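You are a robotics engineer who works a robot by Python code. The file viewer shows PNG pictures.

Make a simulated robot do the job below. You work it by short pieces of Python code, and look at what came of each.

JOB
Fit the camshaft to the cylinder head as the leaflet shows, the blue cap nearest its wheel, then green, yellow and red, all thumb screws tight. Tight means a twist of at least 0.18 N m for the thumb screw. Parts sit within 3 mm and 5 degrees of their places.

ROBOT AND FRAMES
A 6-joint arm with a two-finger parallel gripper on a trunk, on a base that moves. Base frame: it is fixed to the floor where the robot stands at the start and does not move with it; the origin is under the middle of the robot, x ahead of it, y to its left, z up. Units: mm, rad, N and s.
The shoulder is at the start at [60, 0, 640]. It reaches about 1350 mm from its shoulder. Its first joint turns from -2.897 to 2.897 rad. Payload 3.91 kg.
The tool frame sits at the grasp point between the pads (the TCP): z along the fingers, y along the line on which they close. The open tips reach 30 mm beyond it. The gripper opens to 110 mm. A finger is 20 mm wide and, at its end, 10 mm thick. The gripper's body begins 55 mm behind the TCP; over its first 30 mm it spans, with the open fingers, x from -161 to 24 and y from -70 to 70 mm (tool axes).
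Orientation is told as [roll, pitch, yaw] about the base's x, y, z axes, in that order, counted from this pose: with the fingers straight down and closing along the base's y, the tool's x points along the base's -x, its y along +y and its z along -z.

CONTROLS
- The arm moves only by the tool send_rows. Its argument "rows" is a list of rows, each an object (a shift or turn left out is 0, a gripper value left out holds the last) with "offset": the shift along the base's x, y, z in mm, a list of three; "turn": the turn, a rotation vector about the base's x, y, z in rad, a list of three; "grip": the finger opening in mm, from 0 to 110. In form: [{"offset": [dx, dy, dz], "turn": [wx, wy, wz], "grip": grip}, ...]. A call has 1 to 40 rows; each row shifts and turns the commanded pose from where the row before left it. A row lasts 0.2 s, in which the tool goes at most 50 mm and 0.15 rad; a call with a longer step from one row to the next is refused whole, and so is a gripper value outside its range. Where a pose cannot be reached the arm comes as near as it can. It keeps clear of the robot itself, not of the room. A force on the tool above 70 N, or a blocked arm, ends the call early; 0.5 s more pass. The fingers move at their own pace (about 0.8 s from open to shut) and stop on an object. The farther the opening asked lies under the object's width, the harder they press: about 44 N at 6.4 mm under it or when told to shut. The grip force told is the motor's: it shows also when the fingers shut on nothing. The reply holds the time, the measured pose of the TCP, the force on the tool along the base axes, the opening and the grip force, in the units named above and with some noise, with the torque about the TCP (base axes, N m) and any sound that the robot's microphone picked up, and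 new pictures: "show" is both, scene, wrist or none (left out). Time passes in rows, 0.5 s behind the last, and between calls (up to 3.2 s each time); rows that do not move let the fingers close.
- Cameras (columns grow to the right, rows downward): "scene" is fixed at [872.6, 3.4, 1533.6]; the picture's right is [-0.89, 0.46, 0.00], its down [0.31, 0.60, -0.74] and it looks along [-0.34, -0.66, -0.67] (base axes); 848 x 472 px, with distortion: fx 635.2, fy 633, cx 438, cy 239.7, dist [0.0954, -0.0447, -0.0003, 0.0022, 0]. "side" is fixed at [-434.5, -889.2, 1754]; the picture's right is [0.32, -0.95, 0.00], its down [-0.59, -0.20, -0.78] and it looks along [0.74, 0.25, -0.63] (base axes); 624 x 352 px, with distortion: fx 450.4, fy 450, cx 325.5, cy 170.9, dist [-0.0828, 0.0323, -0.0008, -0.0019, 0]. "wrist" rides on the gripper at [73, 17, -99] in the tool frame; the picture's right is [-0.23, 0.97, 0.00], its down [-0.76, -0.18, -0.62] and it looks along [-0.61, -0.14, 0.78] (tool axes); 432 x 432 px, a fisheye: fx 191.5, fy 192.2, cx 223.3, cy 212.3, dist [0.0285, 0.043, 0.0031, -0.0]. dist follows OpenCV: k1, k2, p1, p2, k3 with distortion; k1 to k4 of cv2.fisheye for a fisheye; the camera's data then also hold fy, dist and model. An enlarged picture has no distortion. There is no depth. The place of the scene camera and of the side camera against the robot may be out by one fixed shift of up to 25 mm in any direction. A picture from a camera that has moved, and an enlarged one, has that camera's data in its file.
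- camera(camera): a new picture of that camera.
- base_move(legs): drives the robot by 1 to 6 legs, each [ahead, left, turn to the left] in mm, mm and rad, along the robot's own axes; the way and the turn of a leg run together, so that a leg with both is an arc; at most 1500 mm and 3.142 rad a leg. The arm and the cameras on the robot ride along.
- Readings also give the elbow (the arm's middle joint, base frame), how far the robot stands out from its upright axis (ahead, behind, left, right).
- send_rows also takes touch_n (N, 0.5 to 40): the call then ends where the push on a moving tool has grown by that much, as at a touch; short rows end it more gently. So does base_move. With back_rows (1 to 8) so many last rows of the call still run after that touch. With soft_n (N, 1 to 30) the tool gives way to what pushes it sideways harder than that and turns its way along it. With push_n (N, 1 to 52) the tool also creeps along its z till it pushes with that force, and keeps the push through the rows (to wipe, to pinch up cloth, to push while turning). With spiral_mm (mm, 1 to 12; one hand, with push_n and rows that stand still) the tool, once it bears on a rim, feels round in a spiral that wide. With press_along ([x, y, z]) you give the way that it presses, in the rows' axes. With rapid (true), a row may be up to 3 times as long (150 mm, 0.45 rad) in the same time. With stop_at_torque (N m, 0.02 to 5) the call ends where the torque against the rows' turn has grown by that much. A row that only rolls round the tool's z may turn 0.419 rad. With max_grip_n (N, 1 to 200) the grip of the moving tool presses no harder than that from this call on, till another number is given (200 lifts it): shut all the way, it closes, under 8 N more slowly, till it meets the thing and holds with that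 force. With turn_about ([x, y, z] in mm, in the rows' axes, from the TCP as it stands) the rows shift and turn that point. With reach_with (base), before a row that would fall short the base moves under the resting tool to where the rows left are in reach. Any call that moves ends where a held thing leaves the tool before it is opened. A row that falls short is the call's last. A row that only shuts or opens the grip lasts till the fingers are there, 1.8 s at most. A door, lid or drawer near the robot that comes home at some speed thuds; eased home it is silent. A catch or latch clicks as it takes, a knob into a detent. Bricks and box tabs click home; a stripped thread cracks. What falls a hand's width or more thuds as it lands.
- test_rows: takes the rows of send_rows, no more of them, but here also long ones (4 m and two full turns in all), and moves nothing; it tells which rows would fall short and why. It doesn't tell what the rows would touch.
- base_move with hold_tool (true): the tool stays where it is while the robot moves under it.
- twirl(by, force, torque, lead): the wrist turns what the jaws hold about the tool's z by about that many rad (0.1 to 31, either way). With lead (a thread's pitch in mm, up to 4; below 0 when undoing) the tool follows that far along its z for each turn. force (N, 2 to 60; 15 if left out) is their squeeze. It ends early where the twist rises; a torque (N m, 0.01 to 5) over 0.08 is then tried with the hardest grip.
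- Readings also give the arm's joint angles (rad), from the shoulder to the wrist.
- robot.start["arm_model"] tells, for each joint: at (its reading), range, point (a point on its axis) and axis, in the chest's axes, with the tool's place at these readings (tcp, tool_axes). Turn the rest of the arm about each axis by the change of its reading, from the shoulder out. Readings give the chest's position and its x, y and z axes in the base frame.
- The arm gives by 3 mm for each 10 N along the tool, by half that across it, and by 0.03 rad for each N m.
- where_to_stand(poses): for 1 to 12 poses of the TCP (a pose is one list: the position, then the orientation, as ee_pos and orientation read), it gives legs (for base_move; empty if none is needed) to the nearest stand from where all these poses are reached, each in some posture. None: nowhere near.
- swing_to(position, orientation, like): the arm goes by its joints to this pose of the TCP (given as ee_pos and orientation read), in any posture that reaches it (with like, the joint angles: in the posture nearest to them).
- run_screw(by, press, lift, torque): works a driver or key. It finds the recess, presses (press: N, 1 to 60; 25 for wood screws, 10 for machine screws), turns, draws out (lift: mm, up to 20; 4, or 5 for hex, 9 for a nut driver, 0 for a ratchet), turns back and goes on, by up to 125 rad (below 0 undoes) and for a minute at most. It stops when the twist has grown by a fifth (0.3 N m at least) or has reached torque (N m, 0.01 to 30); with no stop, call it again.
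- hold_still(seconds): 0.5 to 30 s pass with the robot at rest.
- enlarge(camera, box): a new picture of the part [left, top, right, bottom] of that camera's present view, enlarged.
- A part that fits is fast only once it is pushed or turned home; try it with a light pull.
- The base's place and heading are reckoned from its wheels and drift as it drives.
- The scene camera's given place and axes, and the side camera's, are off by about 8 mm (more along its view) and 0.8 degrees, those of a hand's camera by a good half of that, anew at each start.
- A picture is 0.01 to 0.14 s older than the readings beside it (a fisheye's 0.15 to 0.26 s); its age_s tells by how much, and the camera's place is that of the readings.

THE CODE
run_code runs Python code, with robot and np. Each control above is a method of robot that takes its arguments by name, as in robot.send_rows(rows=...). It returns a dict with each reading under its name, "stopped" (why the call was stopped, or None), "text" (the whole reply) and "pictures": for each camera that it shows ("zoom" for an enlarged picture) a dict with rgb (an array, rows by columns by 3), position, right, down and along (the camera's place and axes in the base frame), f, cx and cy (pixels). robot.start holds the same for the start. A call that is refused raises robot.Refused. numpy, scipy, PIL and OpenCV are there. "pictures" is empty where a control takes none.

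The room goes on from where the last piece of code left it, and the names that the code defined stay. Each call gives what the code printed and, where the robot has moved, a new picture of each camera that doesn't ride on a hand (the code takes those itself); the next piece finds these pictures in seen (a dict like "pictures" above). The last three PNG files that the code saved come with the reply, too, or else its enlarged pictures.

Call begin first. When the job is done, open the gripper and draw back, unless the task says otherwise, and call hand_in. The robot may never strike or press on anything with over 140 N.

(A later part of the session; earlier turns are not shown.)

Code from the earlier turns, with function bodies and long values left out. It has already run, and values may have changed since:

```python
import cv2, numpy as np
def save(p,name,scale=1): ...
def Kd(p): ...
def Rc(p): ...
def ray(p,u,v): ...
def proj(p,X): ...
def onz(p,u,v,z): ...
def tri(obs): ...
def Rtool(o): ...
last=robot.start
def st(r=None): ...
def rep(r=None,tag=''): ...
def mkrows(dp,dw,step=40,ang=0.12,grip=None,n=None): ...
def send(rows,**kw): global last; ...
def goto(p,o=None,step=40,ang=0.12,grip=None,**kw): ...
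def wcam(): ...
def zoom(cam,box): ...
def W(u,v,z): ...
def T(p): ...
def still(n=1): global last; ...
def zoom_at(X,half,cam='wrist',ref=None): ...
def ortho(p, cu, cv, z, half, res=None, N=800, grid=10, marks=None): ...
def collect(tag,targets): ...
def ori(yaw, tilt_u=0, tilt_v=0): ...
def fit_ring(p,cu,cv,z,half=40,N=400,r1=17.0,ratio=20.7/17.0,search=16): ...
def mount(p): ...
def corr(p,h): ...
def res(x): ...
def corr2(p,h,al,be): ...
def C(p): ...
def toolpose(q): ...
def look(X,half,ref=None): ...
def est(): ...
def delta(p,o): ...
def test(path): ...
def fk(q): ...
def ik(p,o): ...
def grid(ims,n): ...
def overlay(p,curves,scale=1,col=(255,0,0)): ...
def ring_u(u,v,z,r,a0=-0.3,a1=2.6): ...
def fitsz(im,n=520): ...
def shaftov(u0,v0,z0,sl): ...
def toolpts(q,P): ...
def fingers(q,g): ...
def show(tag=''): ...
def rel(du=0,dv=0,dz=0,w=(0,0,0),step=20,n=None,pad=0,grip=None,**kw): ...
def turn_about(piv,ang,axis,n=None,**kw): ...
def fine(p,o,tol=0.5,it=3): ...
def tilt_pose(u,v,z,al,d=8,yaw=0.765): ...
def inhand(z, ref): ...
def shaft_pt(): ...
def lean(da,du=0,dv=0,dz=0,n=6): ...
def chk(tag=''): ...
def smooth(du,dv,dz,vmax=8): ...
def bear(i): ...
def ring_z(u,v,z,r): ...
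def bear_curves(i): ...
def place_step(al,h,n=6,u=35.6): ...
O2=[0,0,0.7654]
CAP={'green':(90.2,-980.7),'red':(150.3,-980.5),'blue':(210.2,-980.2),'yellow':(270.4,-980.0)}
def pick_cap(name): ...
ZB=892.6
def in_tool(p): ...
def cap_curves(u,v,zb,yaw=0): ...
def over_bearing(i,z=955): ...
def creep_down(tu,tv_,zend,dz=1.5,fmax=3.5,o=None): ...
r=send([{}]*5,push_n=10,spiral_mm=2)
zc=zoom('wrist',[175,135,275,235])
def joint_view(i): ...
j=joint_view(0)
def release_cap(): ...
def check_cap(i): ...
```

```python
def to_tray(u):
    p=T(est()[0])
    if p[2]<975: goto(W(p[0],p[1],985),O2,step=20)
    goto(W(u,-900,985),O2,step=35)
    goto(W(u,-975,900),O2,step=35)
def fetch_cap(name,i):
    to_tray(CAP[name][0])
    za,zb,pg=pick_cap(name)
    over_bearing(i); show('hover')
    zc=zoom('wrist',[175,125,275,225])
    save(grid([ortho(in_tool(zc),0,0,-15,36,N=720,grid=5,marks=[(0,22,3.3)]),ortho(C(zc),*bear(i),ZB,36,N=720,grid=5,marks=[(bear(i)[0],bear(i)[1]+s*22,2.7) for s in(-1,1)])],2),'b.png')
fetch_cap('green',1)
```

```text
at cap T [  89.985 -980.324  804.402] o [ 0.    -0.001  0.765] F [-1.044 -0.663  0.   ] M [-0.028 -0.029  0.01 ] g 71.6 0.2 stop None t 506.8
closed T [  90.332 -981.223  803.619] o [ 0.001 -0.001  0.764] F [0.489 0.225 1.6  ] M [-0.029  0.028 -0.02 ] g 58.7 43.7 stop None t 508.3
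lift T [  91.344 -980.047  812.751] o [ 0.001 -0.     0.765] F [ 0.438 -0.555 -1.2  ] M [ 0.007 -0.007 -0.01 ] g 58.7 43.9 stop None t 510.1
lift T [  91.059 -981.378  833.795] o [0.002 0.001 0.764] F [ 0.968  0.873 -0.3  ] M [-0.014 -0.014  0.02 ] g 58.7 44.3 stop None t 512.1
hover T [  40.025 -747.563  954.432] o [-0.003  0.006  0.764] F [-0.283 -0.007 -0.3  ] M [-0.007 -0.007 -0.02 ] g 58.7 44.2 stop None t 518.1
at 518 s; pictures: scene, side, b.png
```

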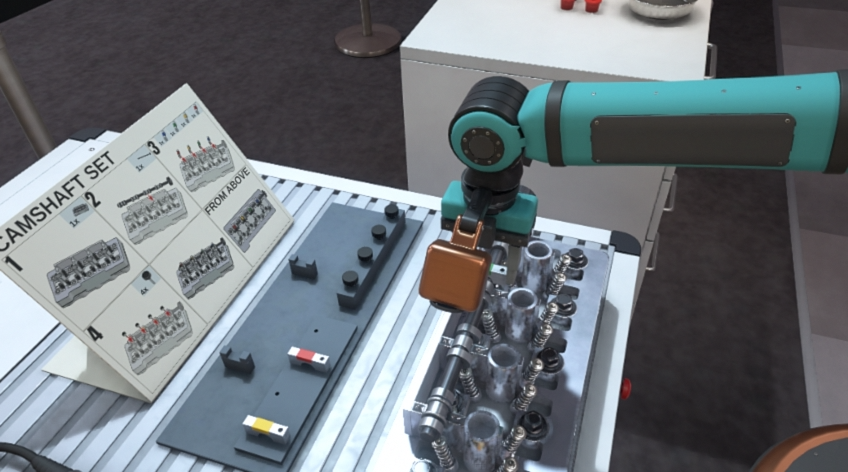

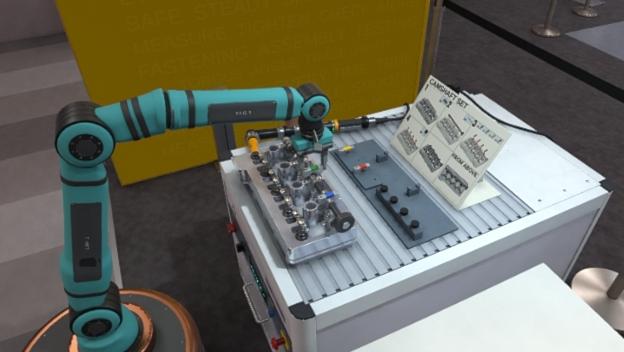

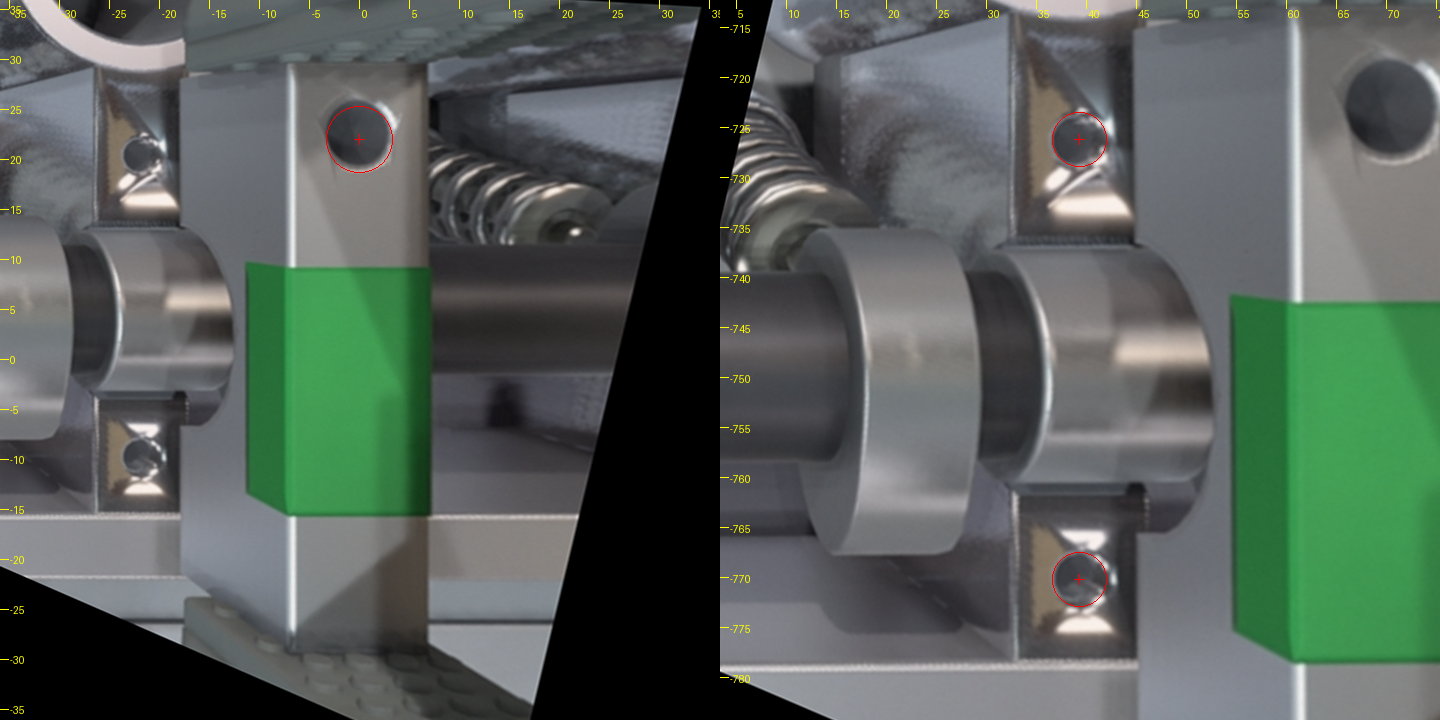

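```python
OC=[0,0,0.768]
def seat_cap(i,du=0,dv=0):
    u,v=bear(i); tu,tv_=u-du,v-dv-0.2
    goto(W(tu,tv_,944),OC,step=4,touch_n=4)
    fine(W(tu,tv_,940),OC,tol=0.45,it=4); show('above')
    p=creep_down(tu,tv_,926,fmax=3)
    if p[2]>932:
        r=send([{}]*5,push_n=10,spiral_mm=2); print([l for l in r['text'].split('\n') if 'touch' in l or 'stopped' in l])
    p,_=show()
    if p[2]>932.5: print('NOT IN'); return
    for k in range(5):
        rel(0,0,-1.0); still(); 
        if last['wrist_force'][2]>7: break
    show('pressed')
    save(joint_view(i),'a.png')
seat_cap(1)
```

```text
above T [  39.583 -747.987  939.416] o [-0.001 -0.007  0.764] F [ 0.007 -0.283  0.2  ] M [-0.022  0.021  0.01 ] g 58.7 43.9 stop None t 521.5
dn T [  39.383 -748.996  939.351] o [-0.003 -0.004  0.764] F [0.141 0.004 1.2  ] M [-0.006 -0.036  0.01 ] g 58.7 44.1 stop None t 522.3
dn T [  39.527 -748.259  937.203] o [-0.003 -0.006  0.766] F [-0.675 -1.29  -0.8  ] M [ 0.022 -0.035 -0.04 ] g 58.7 44.2 stop None t 522.8
dn T [  38.839 -748.264  937.173] o [-0.002 -0.005  0.764] F [ 1.2    0.101 -0.4  ] M [ 0.022 -0.021  0.   ] g 58.7 43.8 stop None t 523.3
dn T [  39.166 -748.509  934.16 ] o [-0.002 -0.005  0.764] F [ 0.431 -0.272  0.4  ] M [0.02  0.036 0.01 ] g 58.7 43.7 stop None t 524.1
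dn T [  39.559 -749.12   932.525] o [-0.002 -0.004  0.764] F [-1.066  0.185 -0.2  ] M [-0.008  0.049 -0.06 ] g 58.7 44.9 stop None t 524.8
dn T [  38.803 -748.895  931.068] o [-0.003 -0.005  0.765] F [-0.337 -0.645 -0.9  ] M [-0.021  0.007  0.01 ] g 58.7 43.8 stop None t 525.4
dn T [  39.678 -749.375  930.39 ] o [-0.003 -0.005  0.763] F [-0.424 -0.011 -1.3  ] M [0.007 0.021 0.01 ] g 58.7 44.6 stop None t 525.8
dn T [  39.99  -747.871  929.449] o [-0.004 -0.004  0.764] F [-0.998 -5.26   4.3  ] M [-0.029  0.042 -0.04 ] g 58.7 44.2 stop None t 526.5
 T [  39.99  -747.871  929.449] o [-0.004 -0.004  0.764] F [-0.998 -5.26   4.3  ] M [-0.029  0.042 -0.04 ] g 58.7 44.2 stop None t 526.5
pressed T [  39.997 -747.809  929.412] o [-0.004 -0.002  0.764] F [-1.361 -4.915  7.9  ] M [ 0.012  0.071 -0.01 ] g 58.7 44.2 stop None t 527.3
at 527 s; pictures: scene, side, a.png
```

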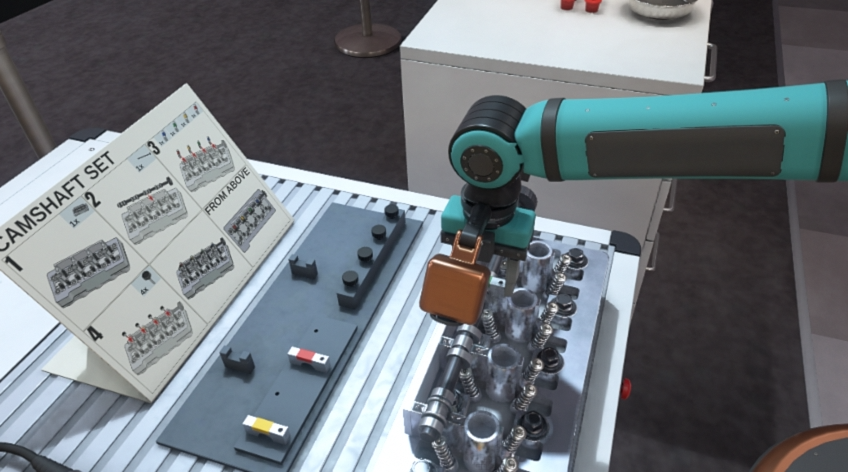

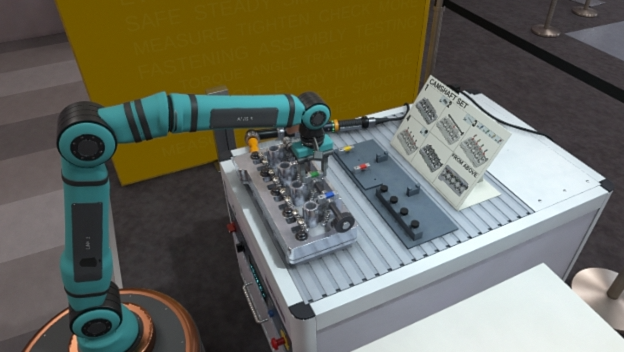

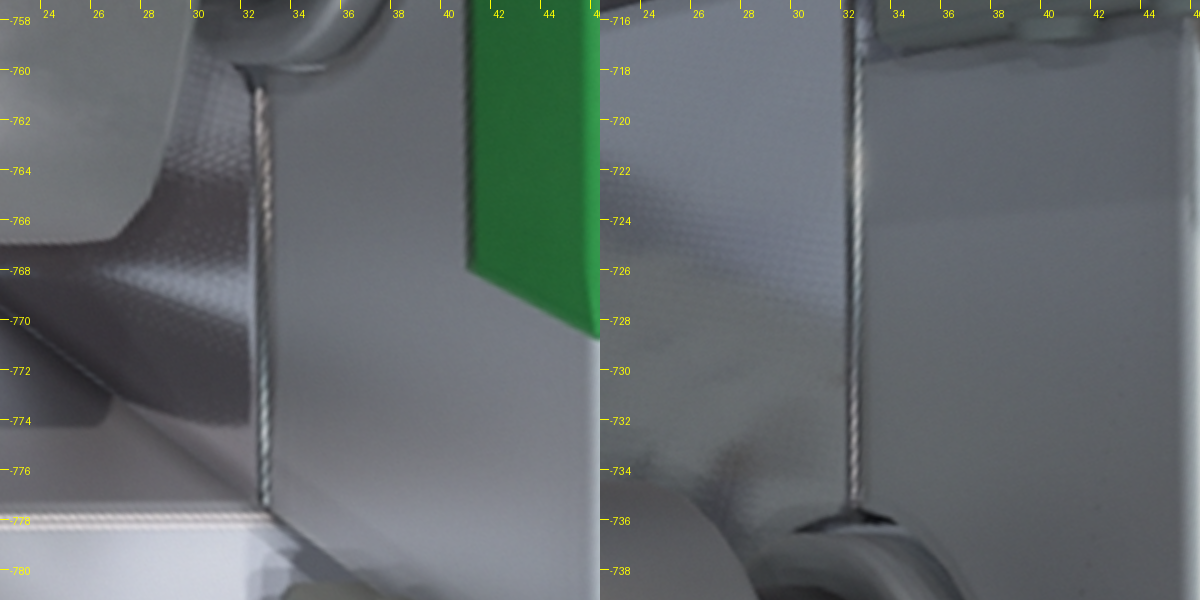

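```python
rel(-0.6,-0.8,2.0,n=2); still(); show()
j=joint_view(1)
release_cap()
save(np.vstack([j,check_cap(1)]),'a.png')
```

```text
T [  39.837 -748.419  929.434] o [ 0.    -0.005  0.765] F [0.664 1.714 3.   ] M [ 0.057 -0.027  0.   ] g 58.7 43.8 stop None t 528.5
open T [  38.708 -747.812  928.63 ] o [ 0.001 -0.006  0.765] F [-0.624 -0.511  0.6  ] M [ 0.008 -0.021  0.   ] g 67.7 0.0 stop None t 529.0
cam [  39.667 -726.731 1064.164]
at 532 s; pictures: scene, side, a.png
```

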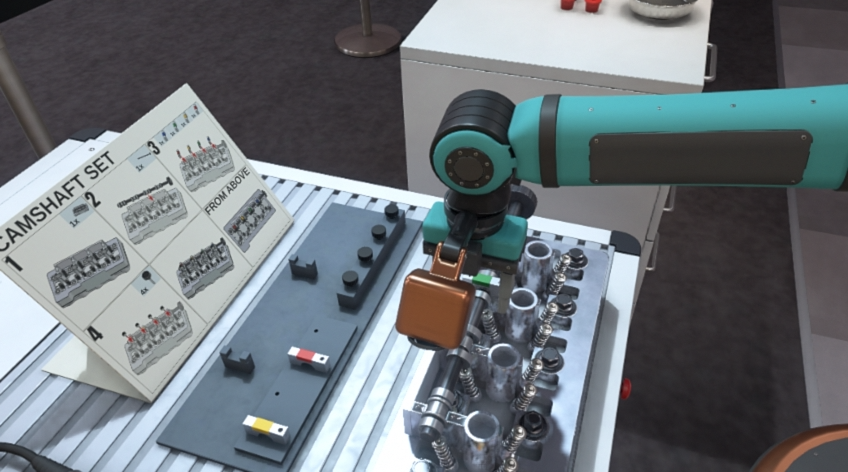

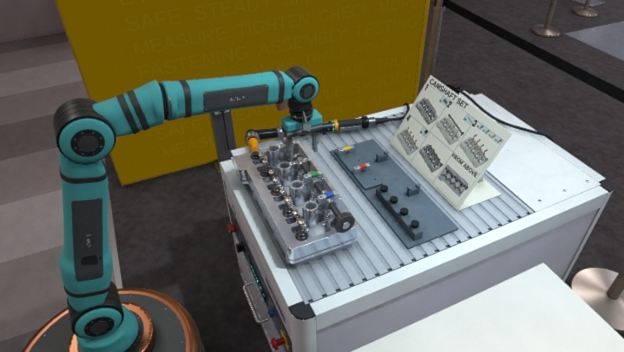

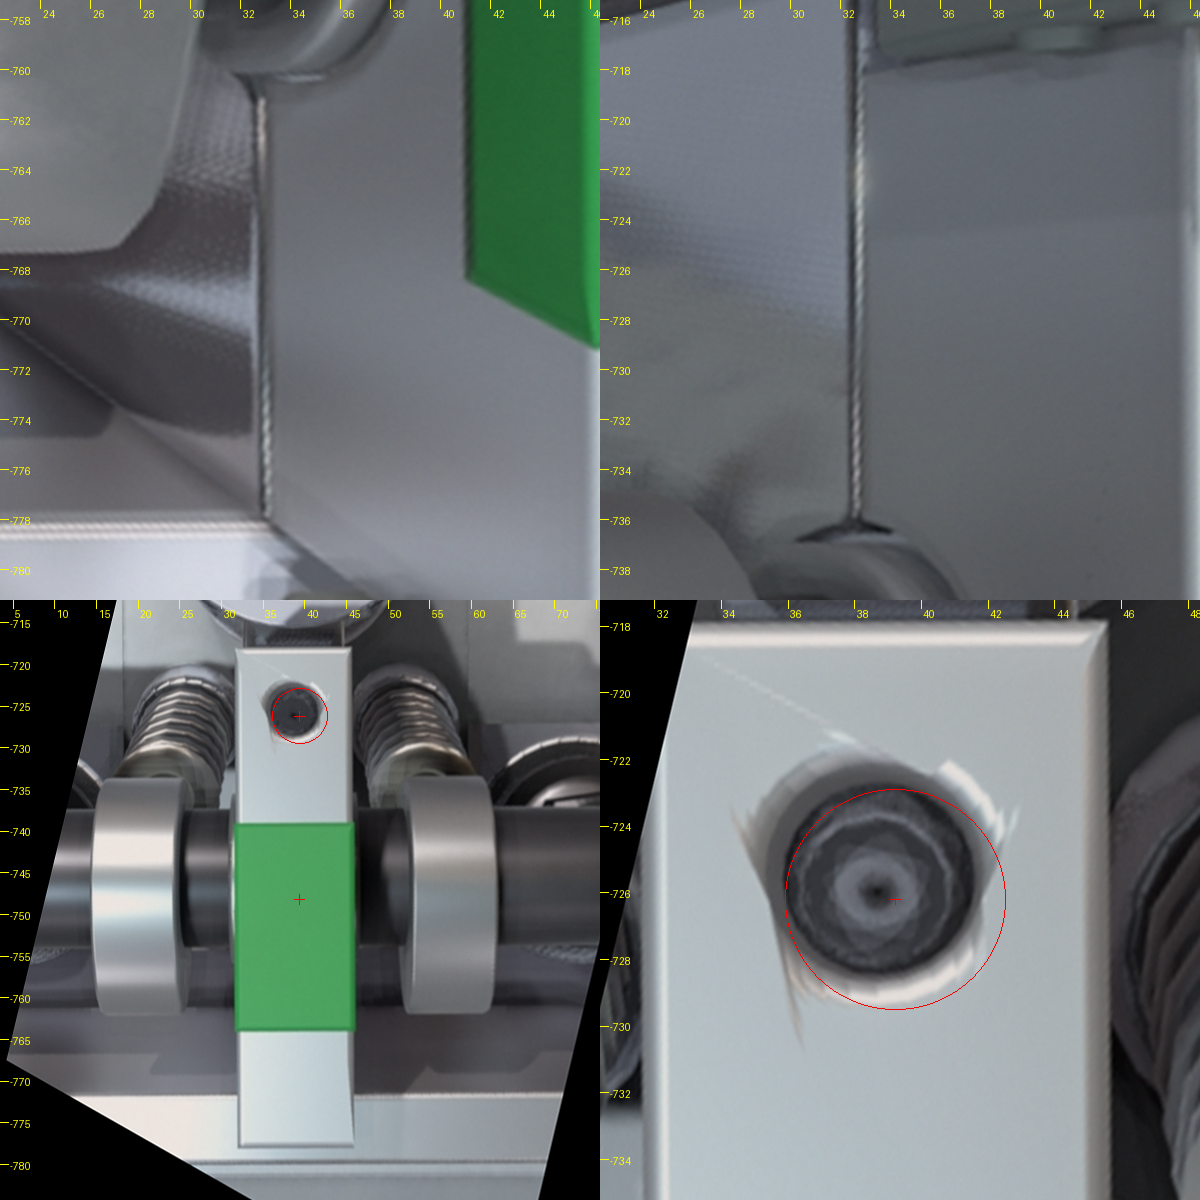

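```python
fetch_cap('yellow',2)
```

```text
at cap T [ 270.026 -980.29   804.855] o [-0.004 -0.001  0.765] F [-0.866  0.685  0.1  ] M [ 0.001 -0.028  0.01 ] g 71.8 0.0 stop None t 540.6
closed T [ 271.603 -980.978  805.702] o [-0.003  0.     0.764] F [-0.214  0.065  1.6  ] M [-0.043  0.041  0.   ] g 58.7 44.1 stop None t 542.1
lift T [ 269.788 -980.445  812.492] o [-0.001  0.001  0.765] F [ 0.421  0.152 -0.3  ] M [-0.     0.014 -0.01 ] g 58.7 44.3 stop None t 543.4
lift T [ 271.127 -980.134  834.399] o [-0.001 -0.001  0.764] F [-0.145  0.138 -0.4  ] M [0.007 0.007 0.02 ] g 58.7 43.9 stop None t 545.3
hover T [ 140.776 -747.352  955.776] o [ 0.    -0.003  0.766] F [ 0.348  0.221 -0.1  ] M [-0.021  0.007  0.01 ] g 58.7 43.8 stop None t 552.6
at 553 s; pictures: scene, side, b.png
```

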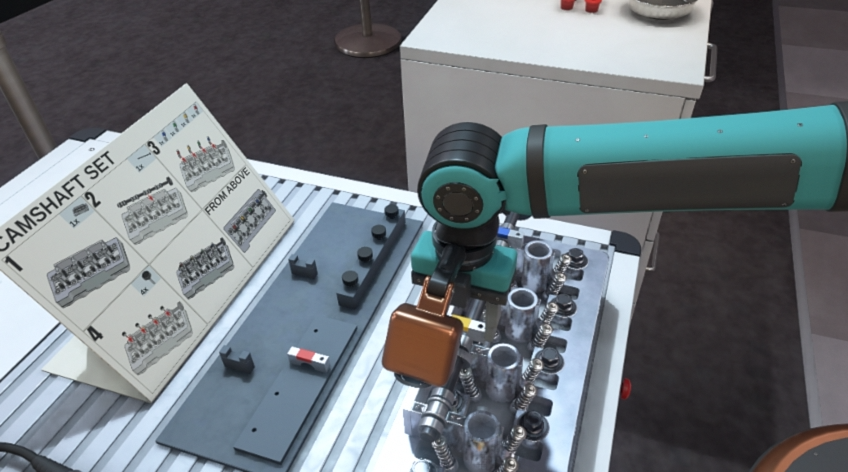

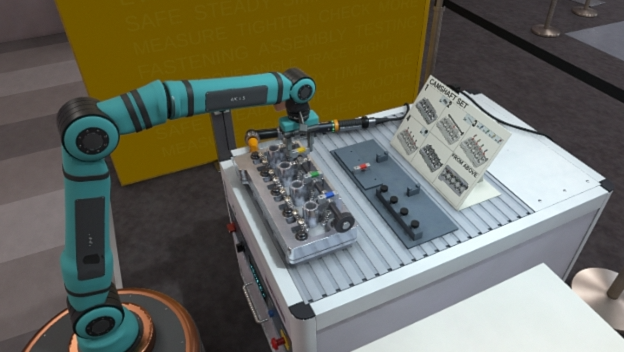

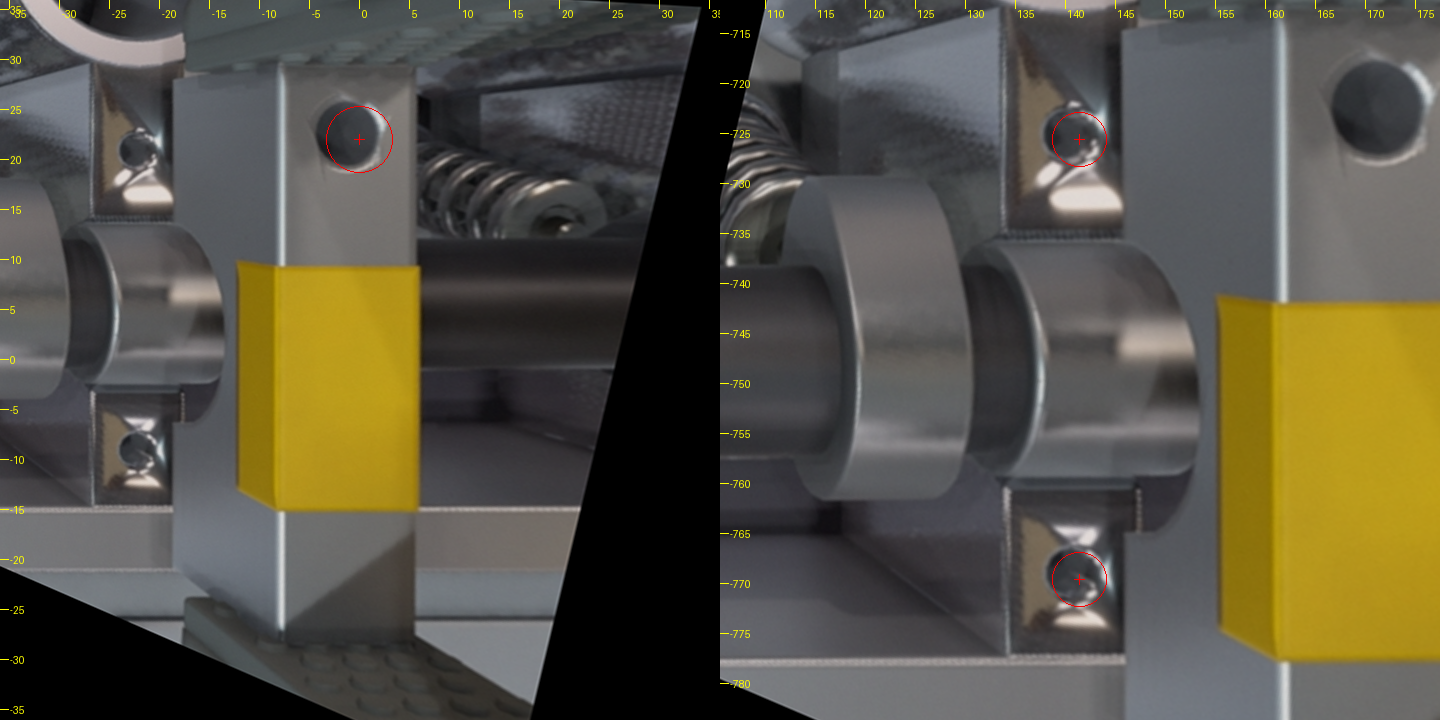

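```python
def seat_cap(i,du=0,dv=0,dz=0):
    u,v=bear(i); tu,tv_=u-du,v-dv-0.2
    goto(W(tu,tv_,944+dz),OC,step=4,touch_n=4)
    fine(W(tu,tv_,940+dz),OC,tol=0.45,it=4); show('above')
    p=creep_down(tu,tv_,926+dz,fmax=3)
    if p[2]>932+dz:
        r=send([{}]*5,push_n=10,spiral_mm=2); print([l for l in r['text'].split('\n') if 'touch' in l or 'stopped' in l])
    p,_=show()
    if p[2]>932.5+dz: print('NOT IN'); return
    for k in range(5):
        rel(0,0,-1.0); still(); 
        if last['wrist_force'][2]>7: break
    show('pressed')
    save(joint_view(i),'a.png')
seat_cap(2,du=0.2,dz=2)
```

```text
above T [ 141.574 -748.356  942.77 ] o [0.002 0.005 0.773] F [-0.058 -0.497 -0.8  ] M [ 0.014  0.014 -0.01 ] g 58.7 44.4 stop None t 556.1
dn T [ 141.753 -748.085  939.954] o [0.003 0.006 0.774] F [-0.946  1.037 -0.6  ] M [ 0.007  0.021 -0.01 ] g 58.7 43.6 stop None t 556.9
dn T [ 141.358 -747.234  939.247] o [0.002 0.006 0.774] F [ 0.631  0.228 -0.4  ] M [ 0.035  0.008 -0.02 ] g 58.7 44.5 stop None t 557.5
dn T [ 141.174 -747.743  938.085] o [0.001 0.005 0.776] F [ 0.718 -0.406 -1.4  ] M [-0.008  0.021 -0.01 ] g 58.7 44.2 stop None t 558.2
dn T [ 141.877 -747.752  935.754] o [0.001 0.006 0.774] F [ 0.17  -1.127  0.1  ] M [ 0.029 -0.013 -0.01 ] g 58.7 44.2 stop None t 559.0
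dn T [ 142.18  -748.441  934.612] o [0.001 0.006 0.774] F [ 0.548  0.721 -1.2  ] M [-0.     0.014  0.   ] g 58.7 44.0 stop None t 559.6
dn T [ 141.413 -747.791  933.758] o [-0.001  0.005  0.774] F [ 1.714 -0.664  0.8  ] M [-0.034 -0.065  0.03 ] g 58.7 43.9 stop None t 560.2
dn T [ 140.905 -748.672  932.223] o [0.001 0.003 0.775] F [ 2.193 -0.015  0.9  ] M [-0.004 -0.12   0.02 ] g 58.7 44.2 stop None t 560.7
dn T [ 141.016 -748.665  931.589] o [-0.004 -0.002  0.77 ] F [ 3.208 -0.98   2.3  ] M [-0.089 -0.108  0.09 ] g 58.7 44.2 stop None t 561.6
dn T [ 141.02  -748.56   931.578] o [-0.004 -0.001  0.769] F [ 1.848 -3.136  7.3  ] M [-0.069 -0.072  0.08 ] g 58.7 44.5 stop None t 562.2
 T [ 141.02  -748.56   931.578] o [-0.004 -0.001  0.769] F [ 1.848 -3.136  7.3  ] M [-0.069 -0.072  0.08 ] g 58.7 44.5 stop None t 562.2
pressed T [ 141.014 -748.565  931.579] o [-0.004 -0.001  0.769] F [ 3.28  -3.807 10.3  ] M [ 0.009 -0.092  0.08 ] g 58.7 44.1 stop None t 563.1
at 563 s; pictures: scene, side, a.png
```

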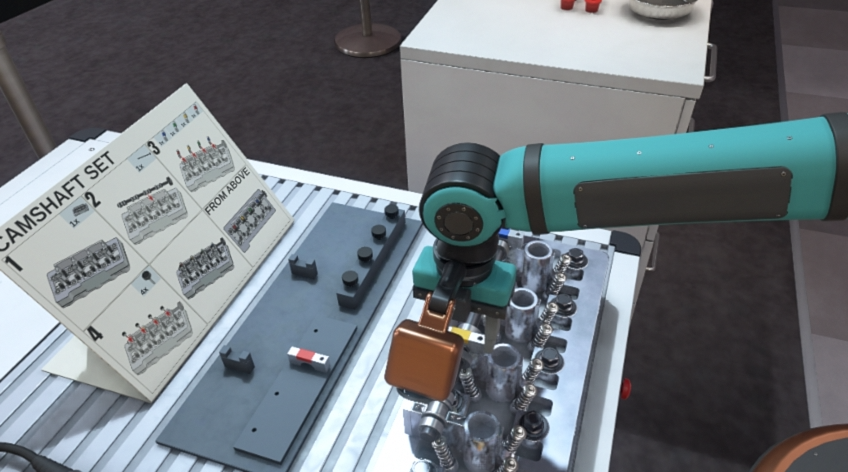

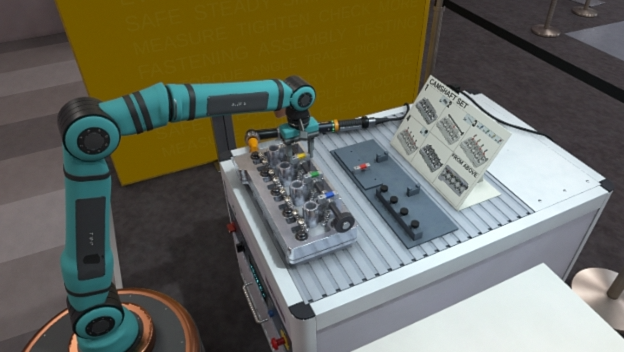

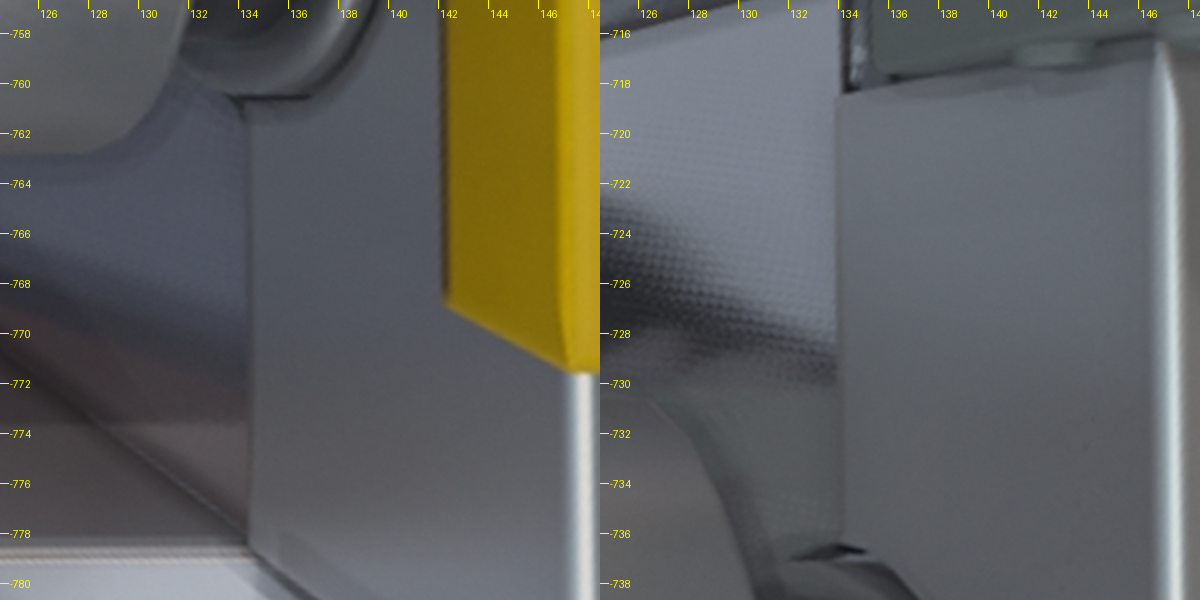

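```python
rel(0.7,-0.3,2.5,n=2); still(); show()
j=joint_view(2)
release_cap()
save(np.vstack([j,check_cap(2)]),'a.png')
```

```text
T [ 141.29  -747.917  931.195] o [-0.003  0.     0.769] F [2.197 2.602 5.2  ] M [-0.04 -0.1   0.05] g 58.7 43.9 stop None t 564.2
open T [ 140.716 -747.951  930.587] o [-0.001  0.     0.768] F [ 0.551  0.58  -0.4  ] M [0.042 0.015 0.02 ] g 67.7 0.1 stop None t 565.6
cam [ 140.132 -725.87  1064.038]
at 568 s; pictures: scene, side, a.png
```

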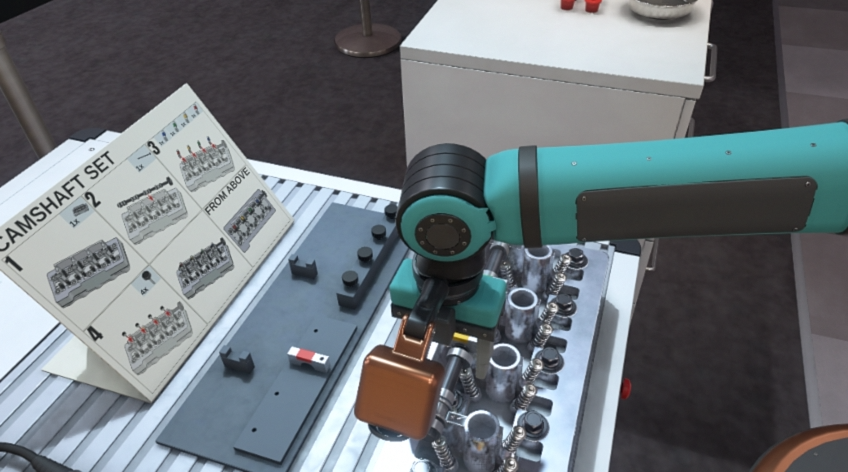

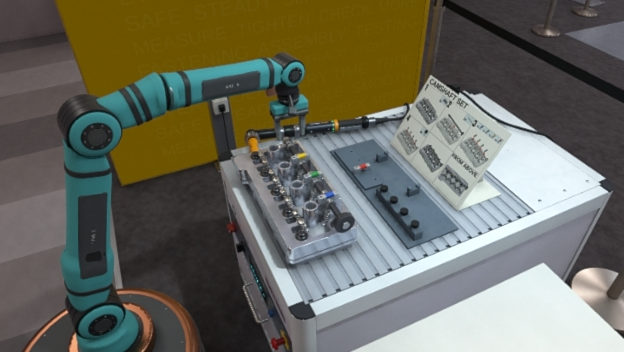

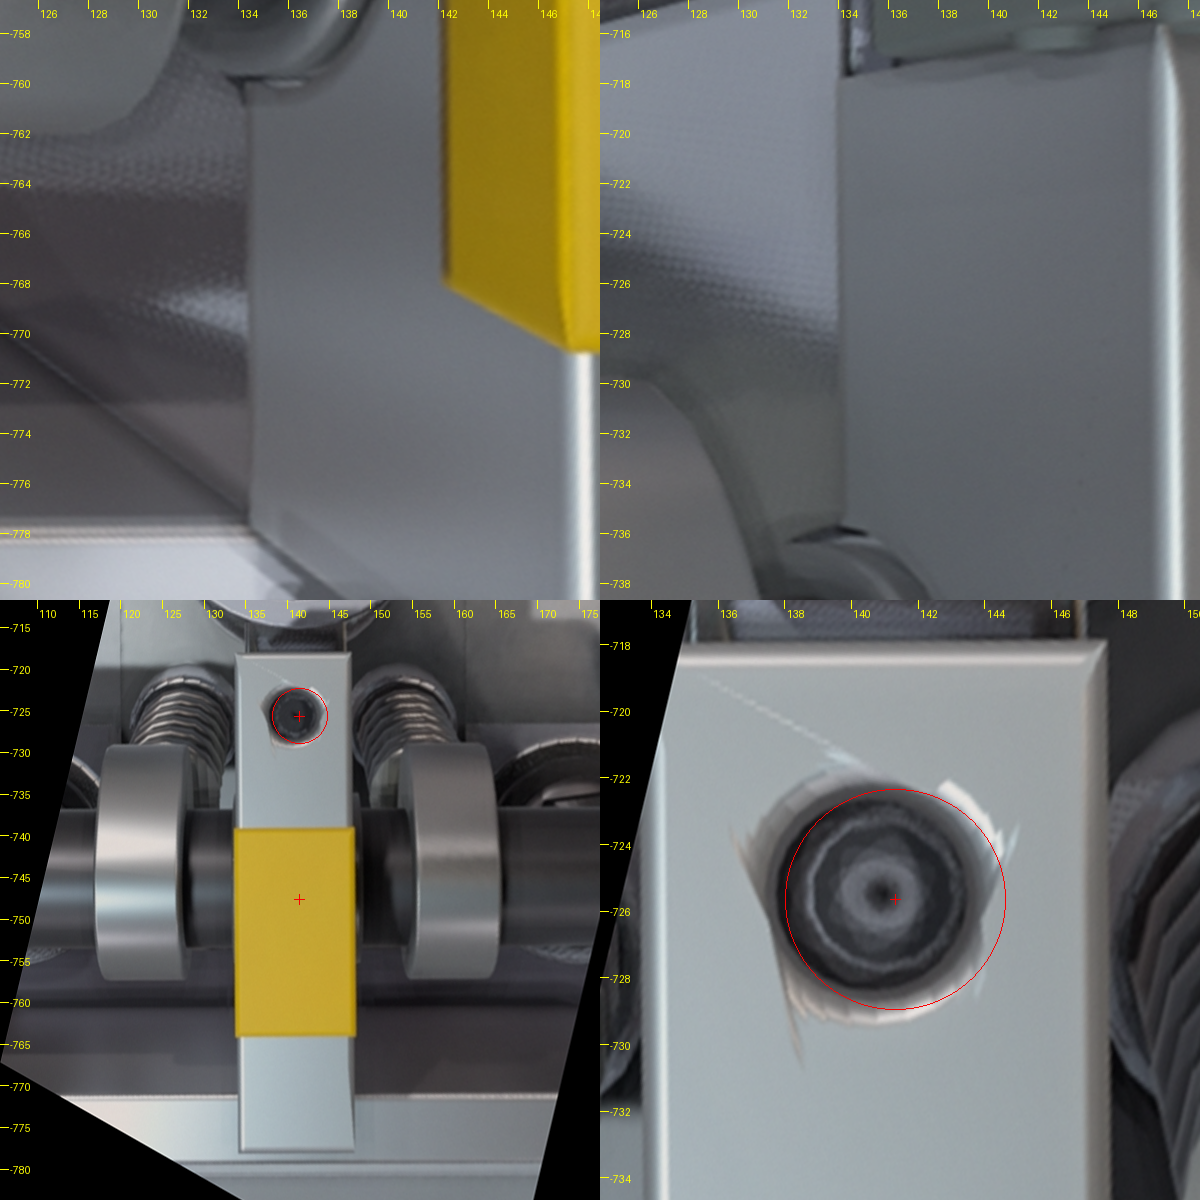

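```python
fetch_cap('red',3)
```

```text
at cap T [ 149.634 -981.535  804.583] o [-0.001 -0.002  0.76 ] F [-1.2   -0.101  0.5  ] M [ 0.028  0.015 -0.01 ] g 71.7 0.2 stop None t 576.5
closed T [ 151.067 -980.204  803.967] o [0.002 0.001 0.759] F [0.065 0.214 0.5  ] M [ 0.008 -0.049  0.03 ] g 58.8 44.2 stop None t 578.2
lift T [ 150.926 -981.41   811.761] o [0.002 0.002 0.759] F [-0.011  0.424 -1.3  ] M [-0.014  0.014  0.01 ] g 58.8 43.6 stop None t 579.4
lift T [ 149.53  -981.584  833.844] o [0.002 0.003 0.759] F [ 0.431 -0.272  0.1  ] M [ 0.021 -0.007  0.   ] g 58.8 44.1 stop None t 581.3
hover T [ 242.703 -746.542  954.621] o [-0.005  0.001  0.762] F [ 0.217 -0.207 -0.8  ] M [-0.014 -0.014 -0.03 ] g 58.8 43.9 stop None t 587.6
at 588 s; pictures: scene, side, b.png
```

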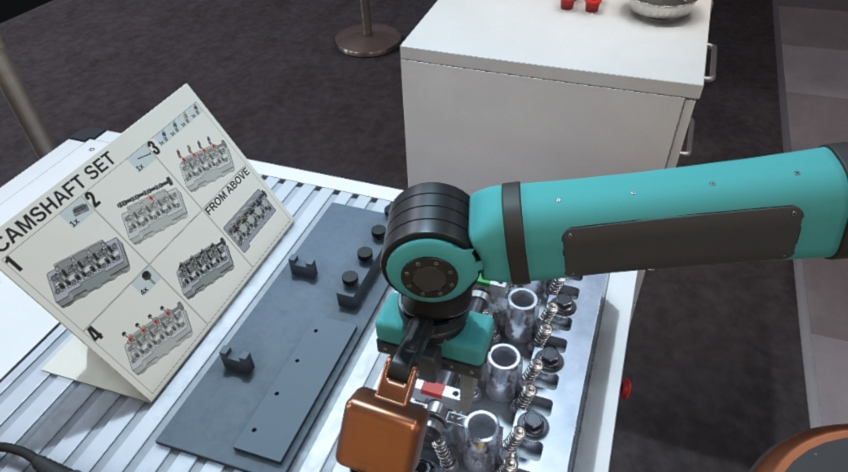

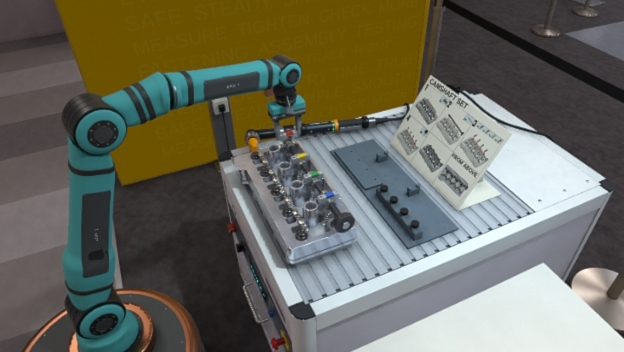

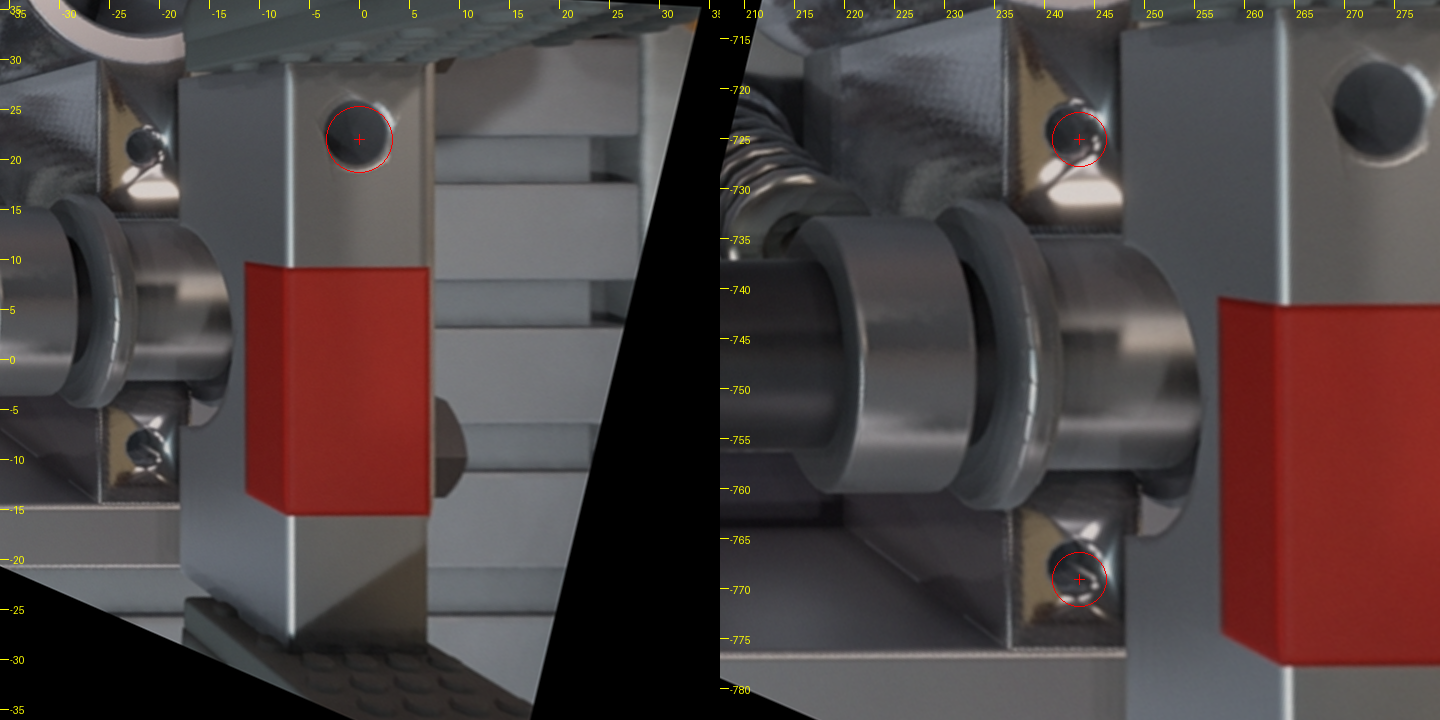

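```python
seat_cap(3,du=0.1,dv=-0.1,dz=0.5)
```

```text
above T [ 242.787 -747.238  940.553] o [0.    0.001 0.771] F [-0.192 -0.783 -1.   ] M [-0.021  0.007 -0.01 ] g 58.8 43.8 stop None t 590.5
dn T [ 244.412 -746.694  938.584] o [0.002 0.001 0.771] F [-1.055 -0.239  0.2  ] M [-0.028 -0.001 -0.01 ] g 58.8 43.9 stop None t 591.2
dn T [ 243.867 -748.144  937.498] o [0.001 0.001 0.771] F [-0.787  0.334 -0.1  ] M [ 0.015 -0.028  0.01 ] g 58.8 44.2 stop None t 592.0
dn T [ 243.327 -747.448  936.214] o [-0.     0.001  0.772] F [ 0.522 -1.048  0.2  ] M [ 0.008 -0.049  0.01 ] g 58.8 44.0 stop None t 592.5
dn T [ 243.747 -747.24   934.226] o [0.    0.001 0.772] F [ 0.479  0.649 -0.4  ] M [-0.014 -0.014  0.   ] g 58.8 44.0 stop None t 593.2
dn T [ 243.682 -746.863  933.115] o [-0.001  0.     0.77 ] F [ 0.736 -1.113 -0.2  ] M [-0.063 -0.009 -0.02 ] g 58.8 44.0 stop None t 593.8
dn T [ 243.359 -747.336  931.116] o [ 0.002 -0.003  0.766] F [ 1.631 -0.171  0.3  ] M [ 0.002 -0.071  0.04 ] g 58.8 44.4 stop None t 594.5
dn T [ 243.322 -747.211  930.584] o [ 0.001 -0.003  0.764] F [ 2.505 -1.139  0.3  ] M [-0.097 -0.073  0.05 ] g 58.8 44.1 stop None t 595.1
dn T [ 243.376 -747.193  930.616] o [ 0.001 -0.002  0.764] F [2.164 1.116 4.1  ] M [-0.026 -0.071  0.02 ] g 58.8 44.5 stop None t 595.6
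 T [ 243.376 -747.193  930.616] o [ 0.001 -0.002  0.764] F [2.164 1.116 4.1  ] M [-0.026 -0.071  0.02 ] g 58.8 44.5 stop None t 595.6
pressed T [ 243.398 -747.194  930.568] o [ 0.001 -0.002  0.764] F [2.436 1.547 7.8  ] M [-0.02  -0.036  0.07 ] g 58.8 44.3 stop None t 596.4
at 596 s; pictures: scene, side, a.png
```

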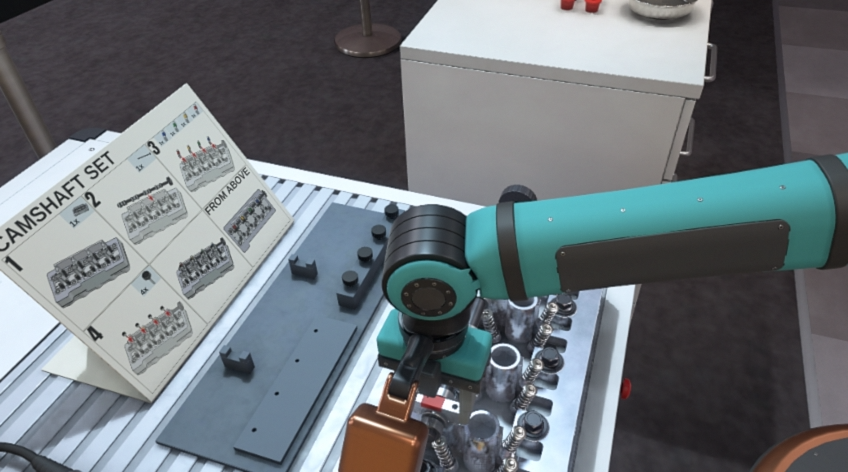

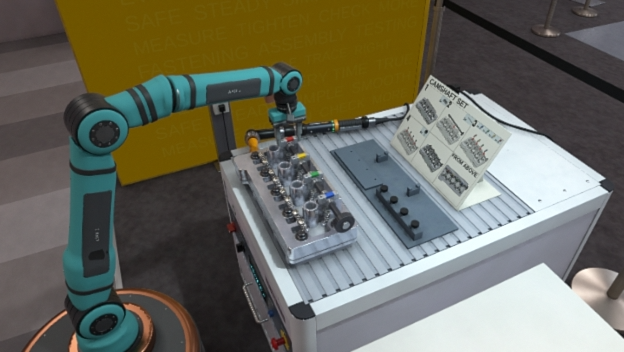

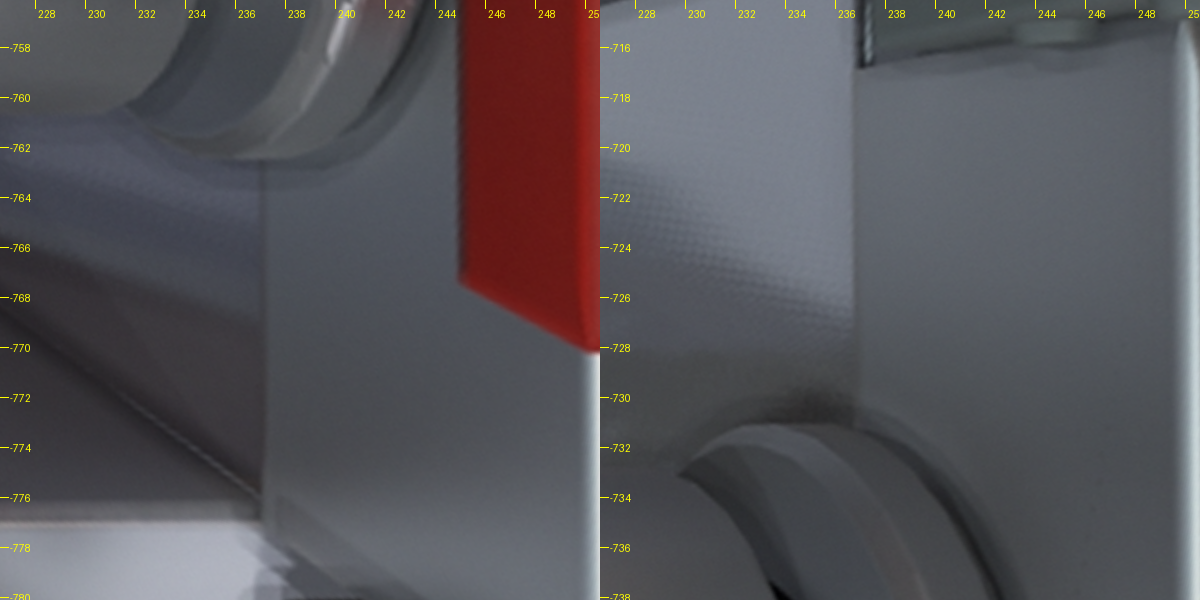

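```python
rel(0.5,0.2,1.8,n=2); still(); show()
release_cap()
save(check_cap(3),'a.png')
to_tray(60)
sv=[]
scu=[-179.5,-119.5,-59.5,0.5]
for i in [3,2,1,0]:
    goto(W(scu[i]+60,-1000,872),O2,grip=50); still()
    d={}
    for j in range(4):
        if -25<scu[j]-(scu[i]-9)<140: d[j]=look(W(scu[j],-982,799),20)
    sv.append(d); print(i,T(list(d.values())[0]['position']),list(d))
ims=[ortho(d[j],scu[j],-982,802.5,18,N=450,grid=5) for d in sv for j in d]
save(grid(ims,3),'b.png')
```

```text
T [ 243.372 -747.115  930.561] o [ 0.    -0.003  0.764] F [ 2.867 -1.483  6.   ] M [-0.034 -0.05   0.04 ] g 58.8 44.4 stop None t 597.4
open T [ 242.266 -747.48   929.551] o [ 0.003 -0.001  0.766] F [-1.221  0.747  0.5  ] M [ 0.008 -0.021 -0.02 ] g 67.6 0.1 stop None t 599.0
cam [ 242.103 -724.257 1063.625]
3 [ -10.06  -981.982  959.432] [3]
2 [ -68.601 -981.308  961.172] [2, 3]
1 [-130.313 -981.046  961.662] [1, 2, 3]
0 [-188.333 -983.849  960.522] [0, 1, 2]
at 613 s; pictures: scene, side, a.png, b.png
```

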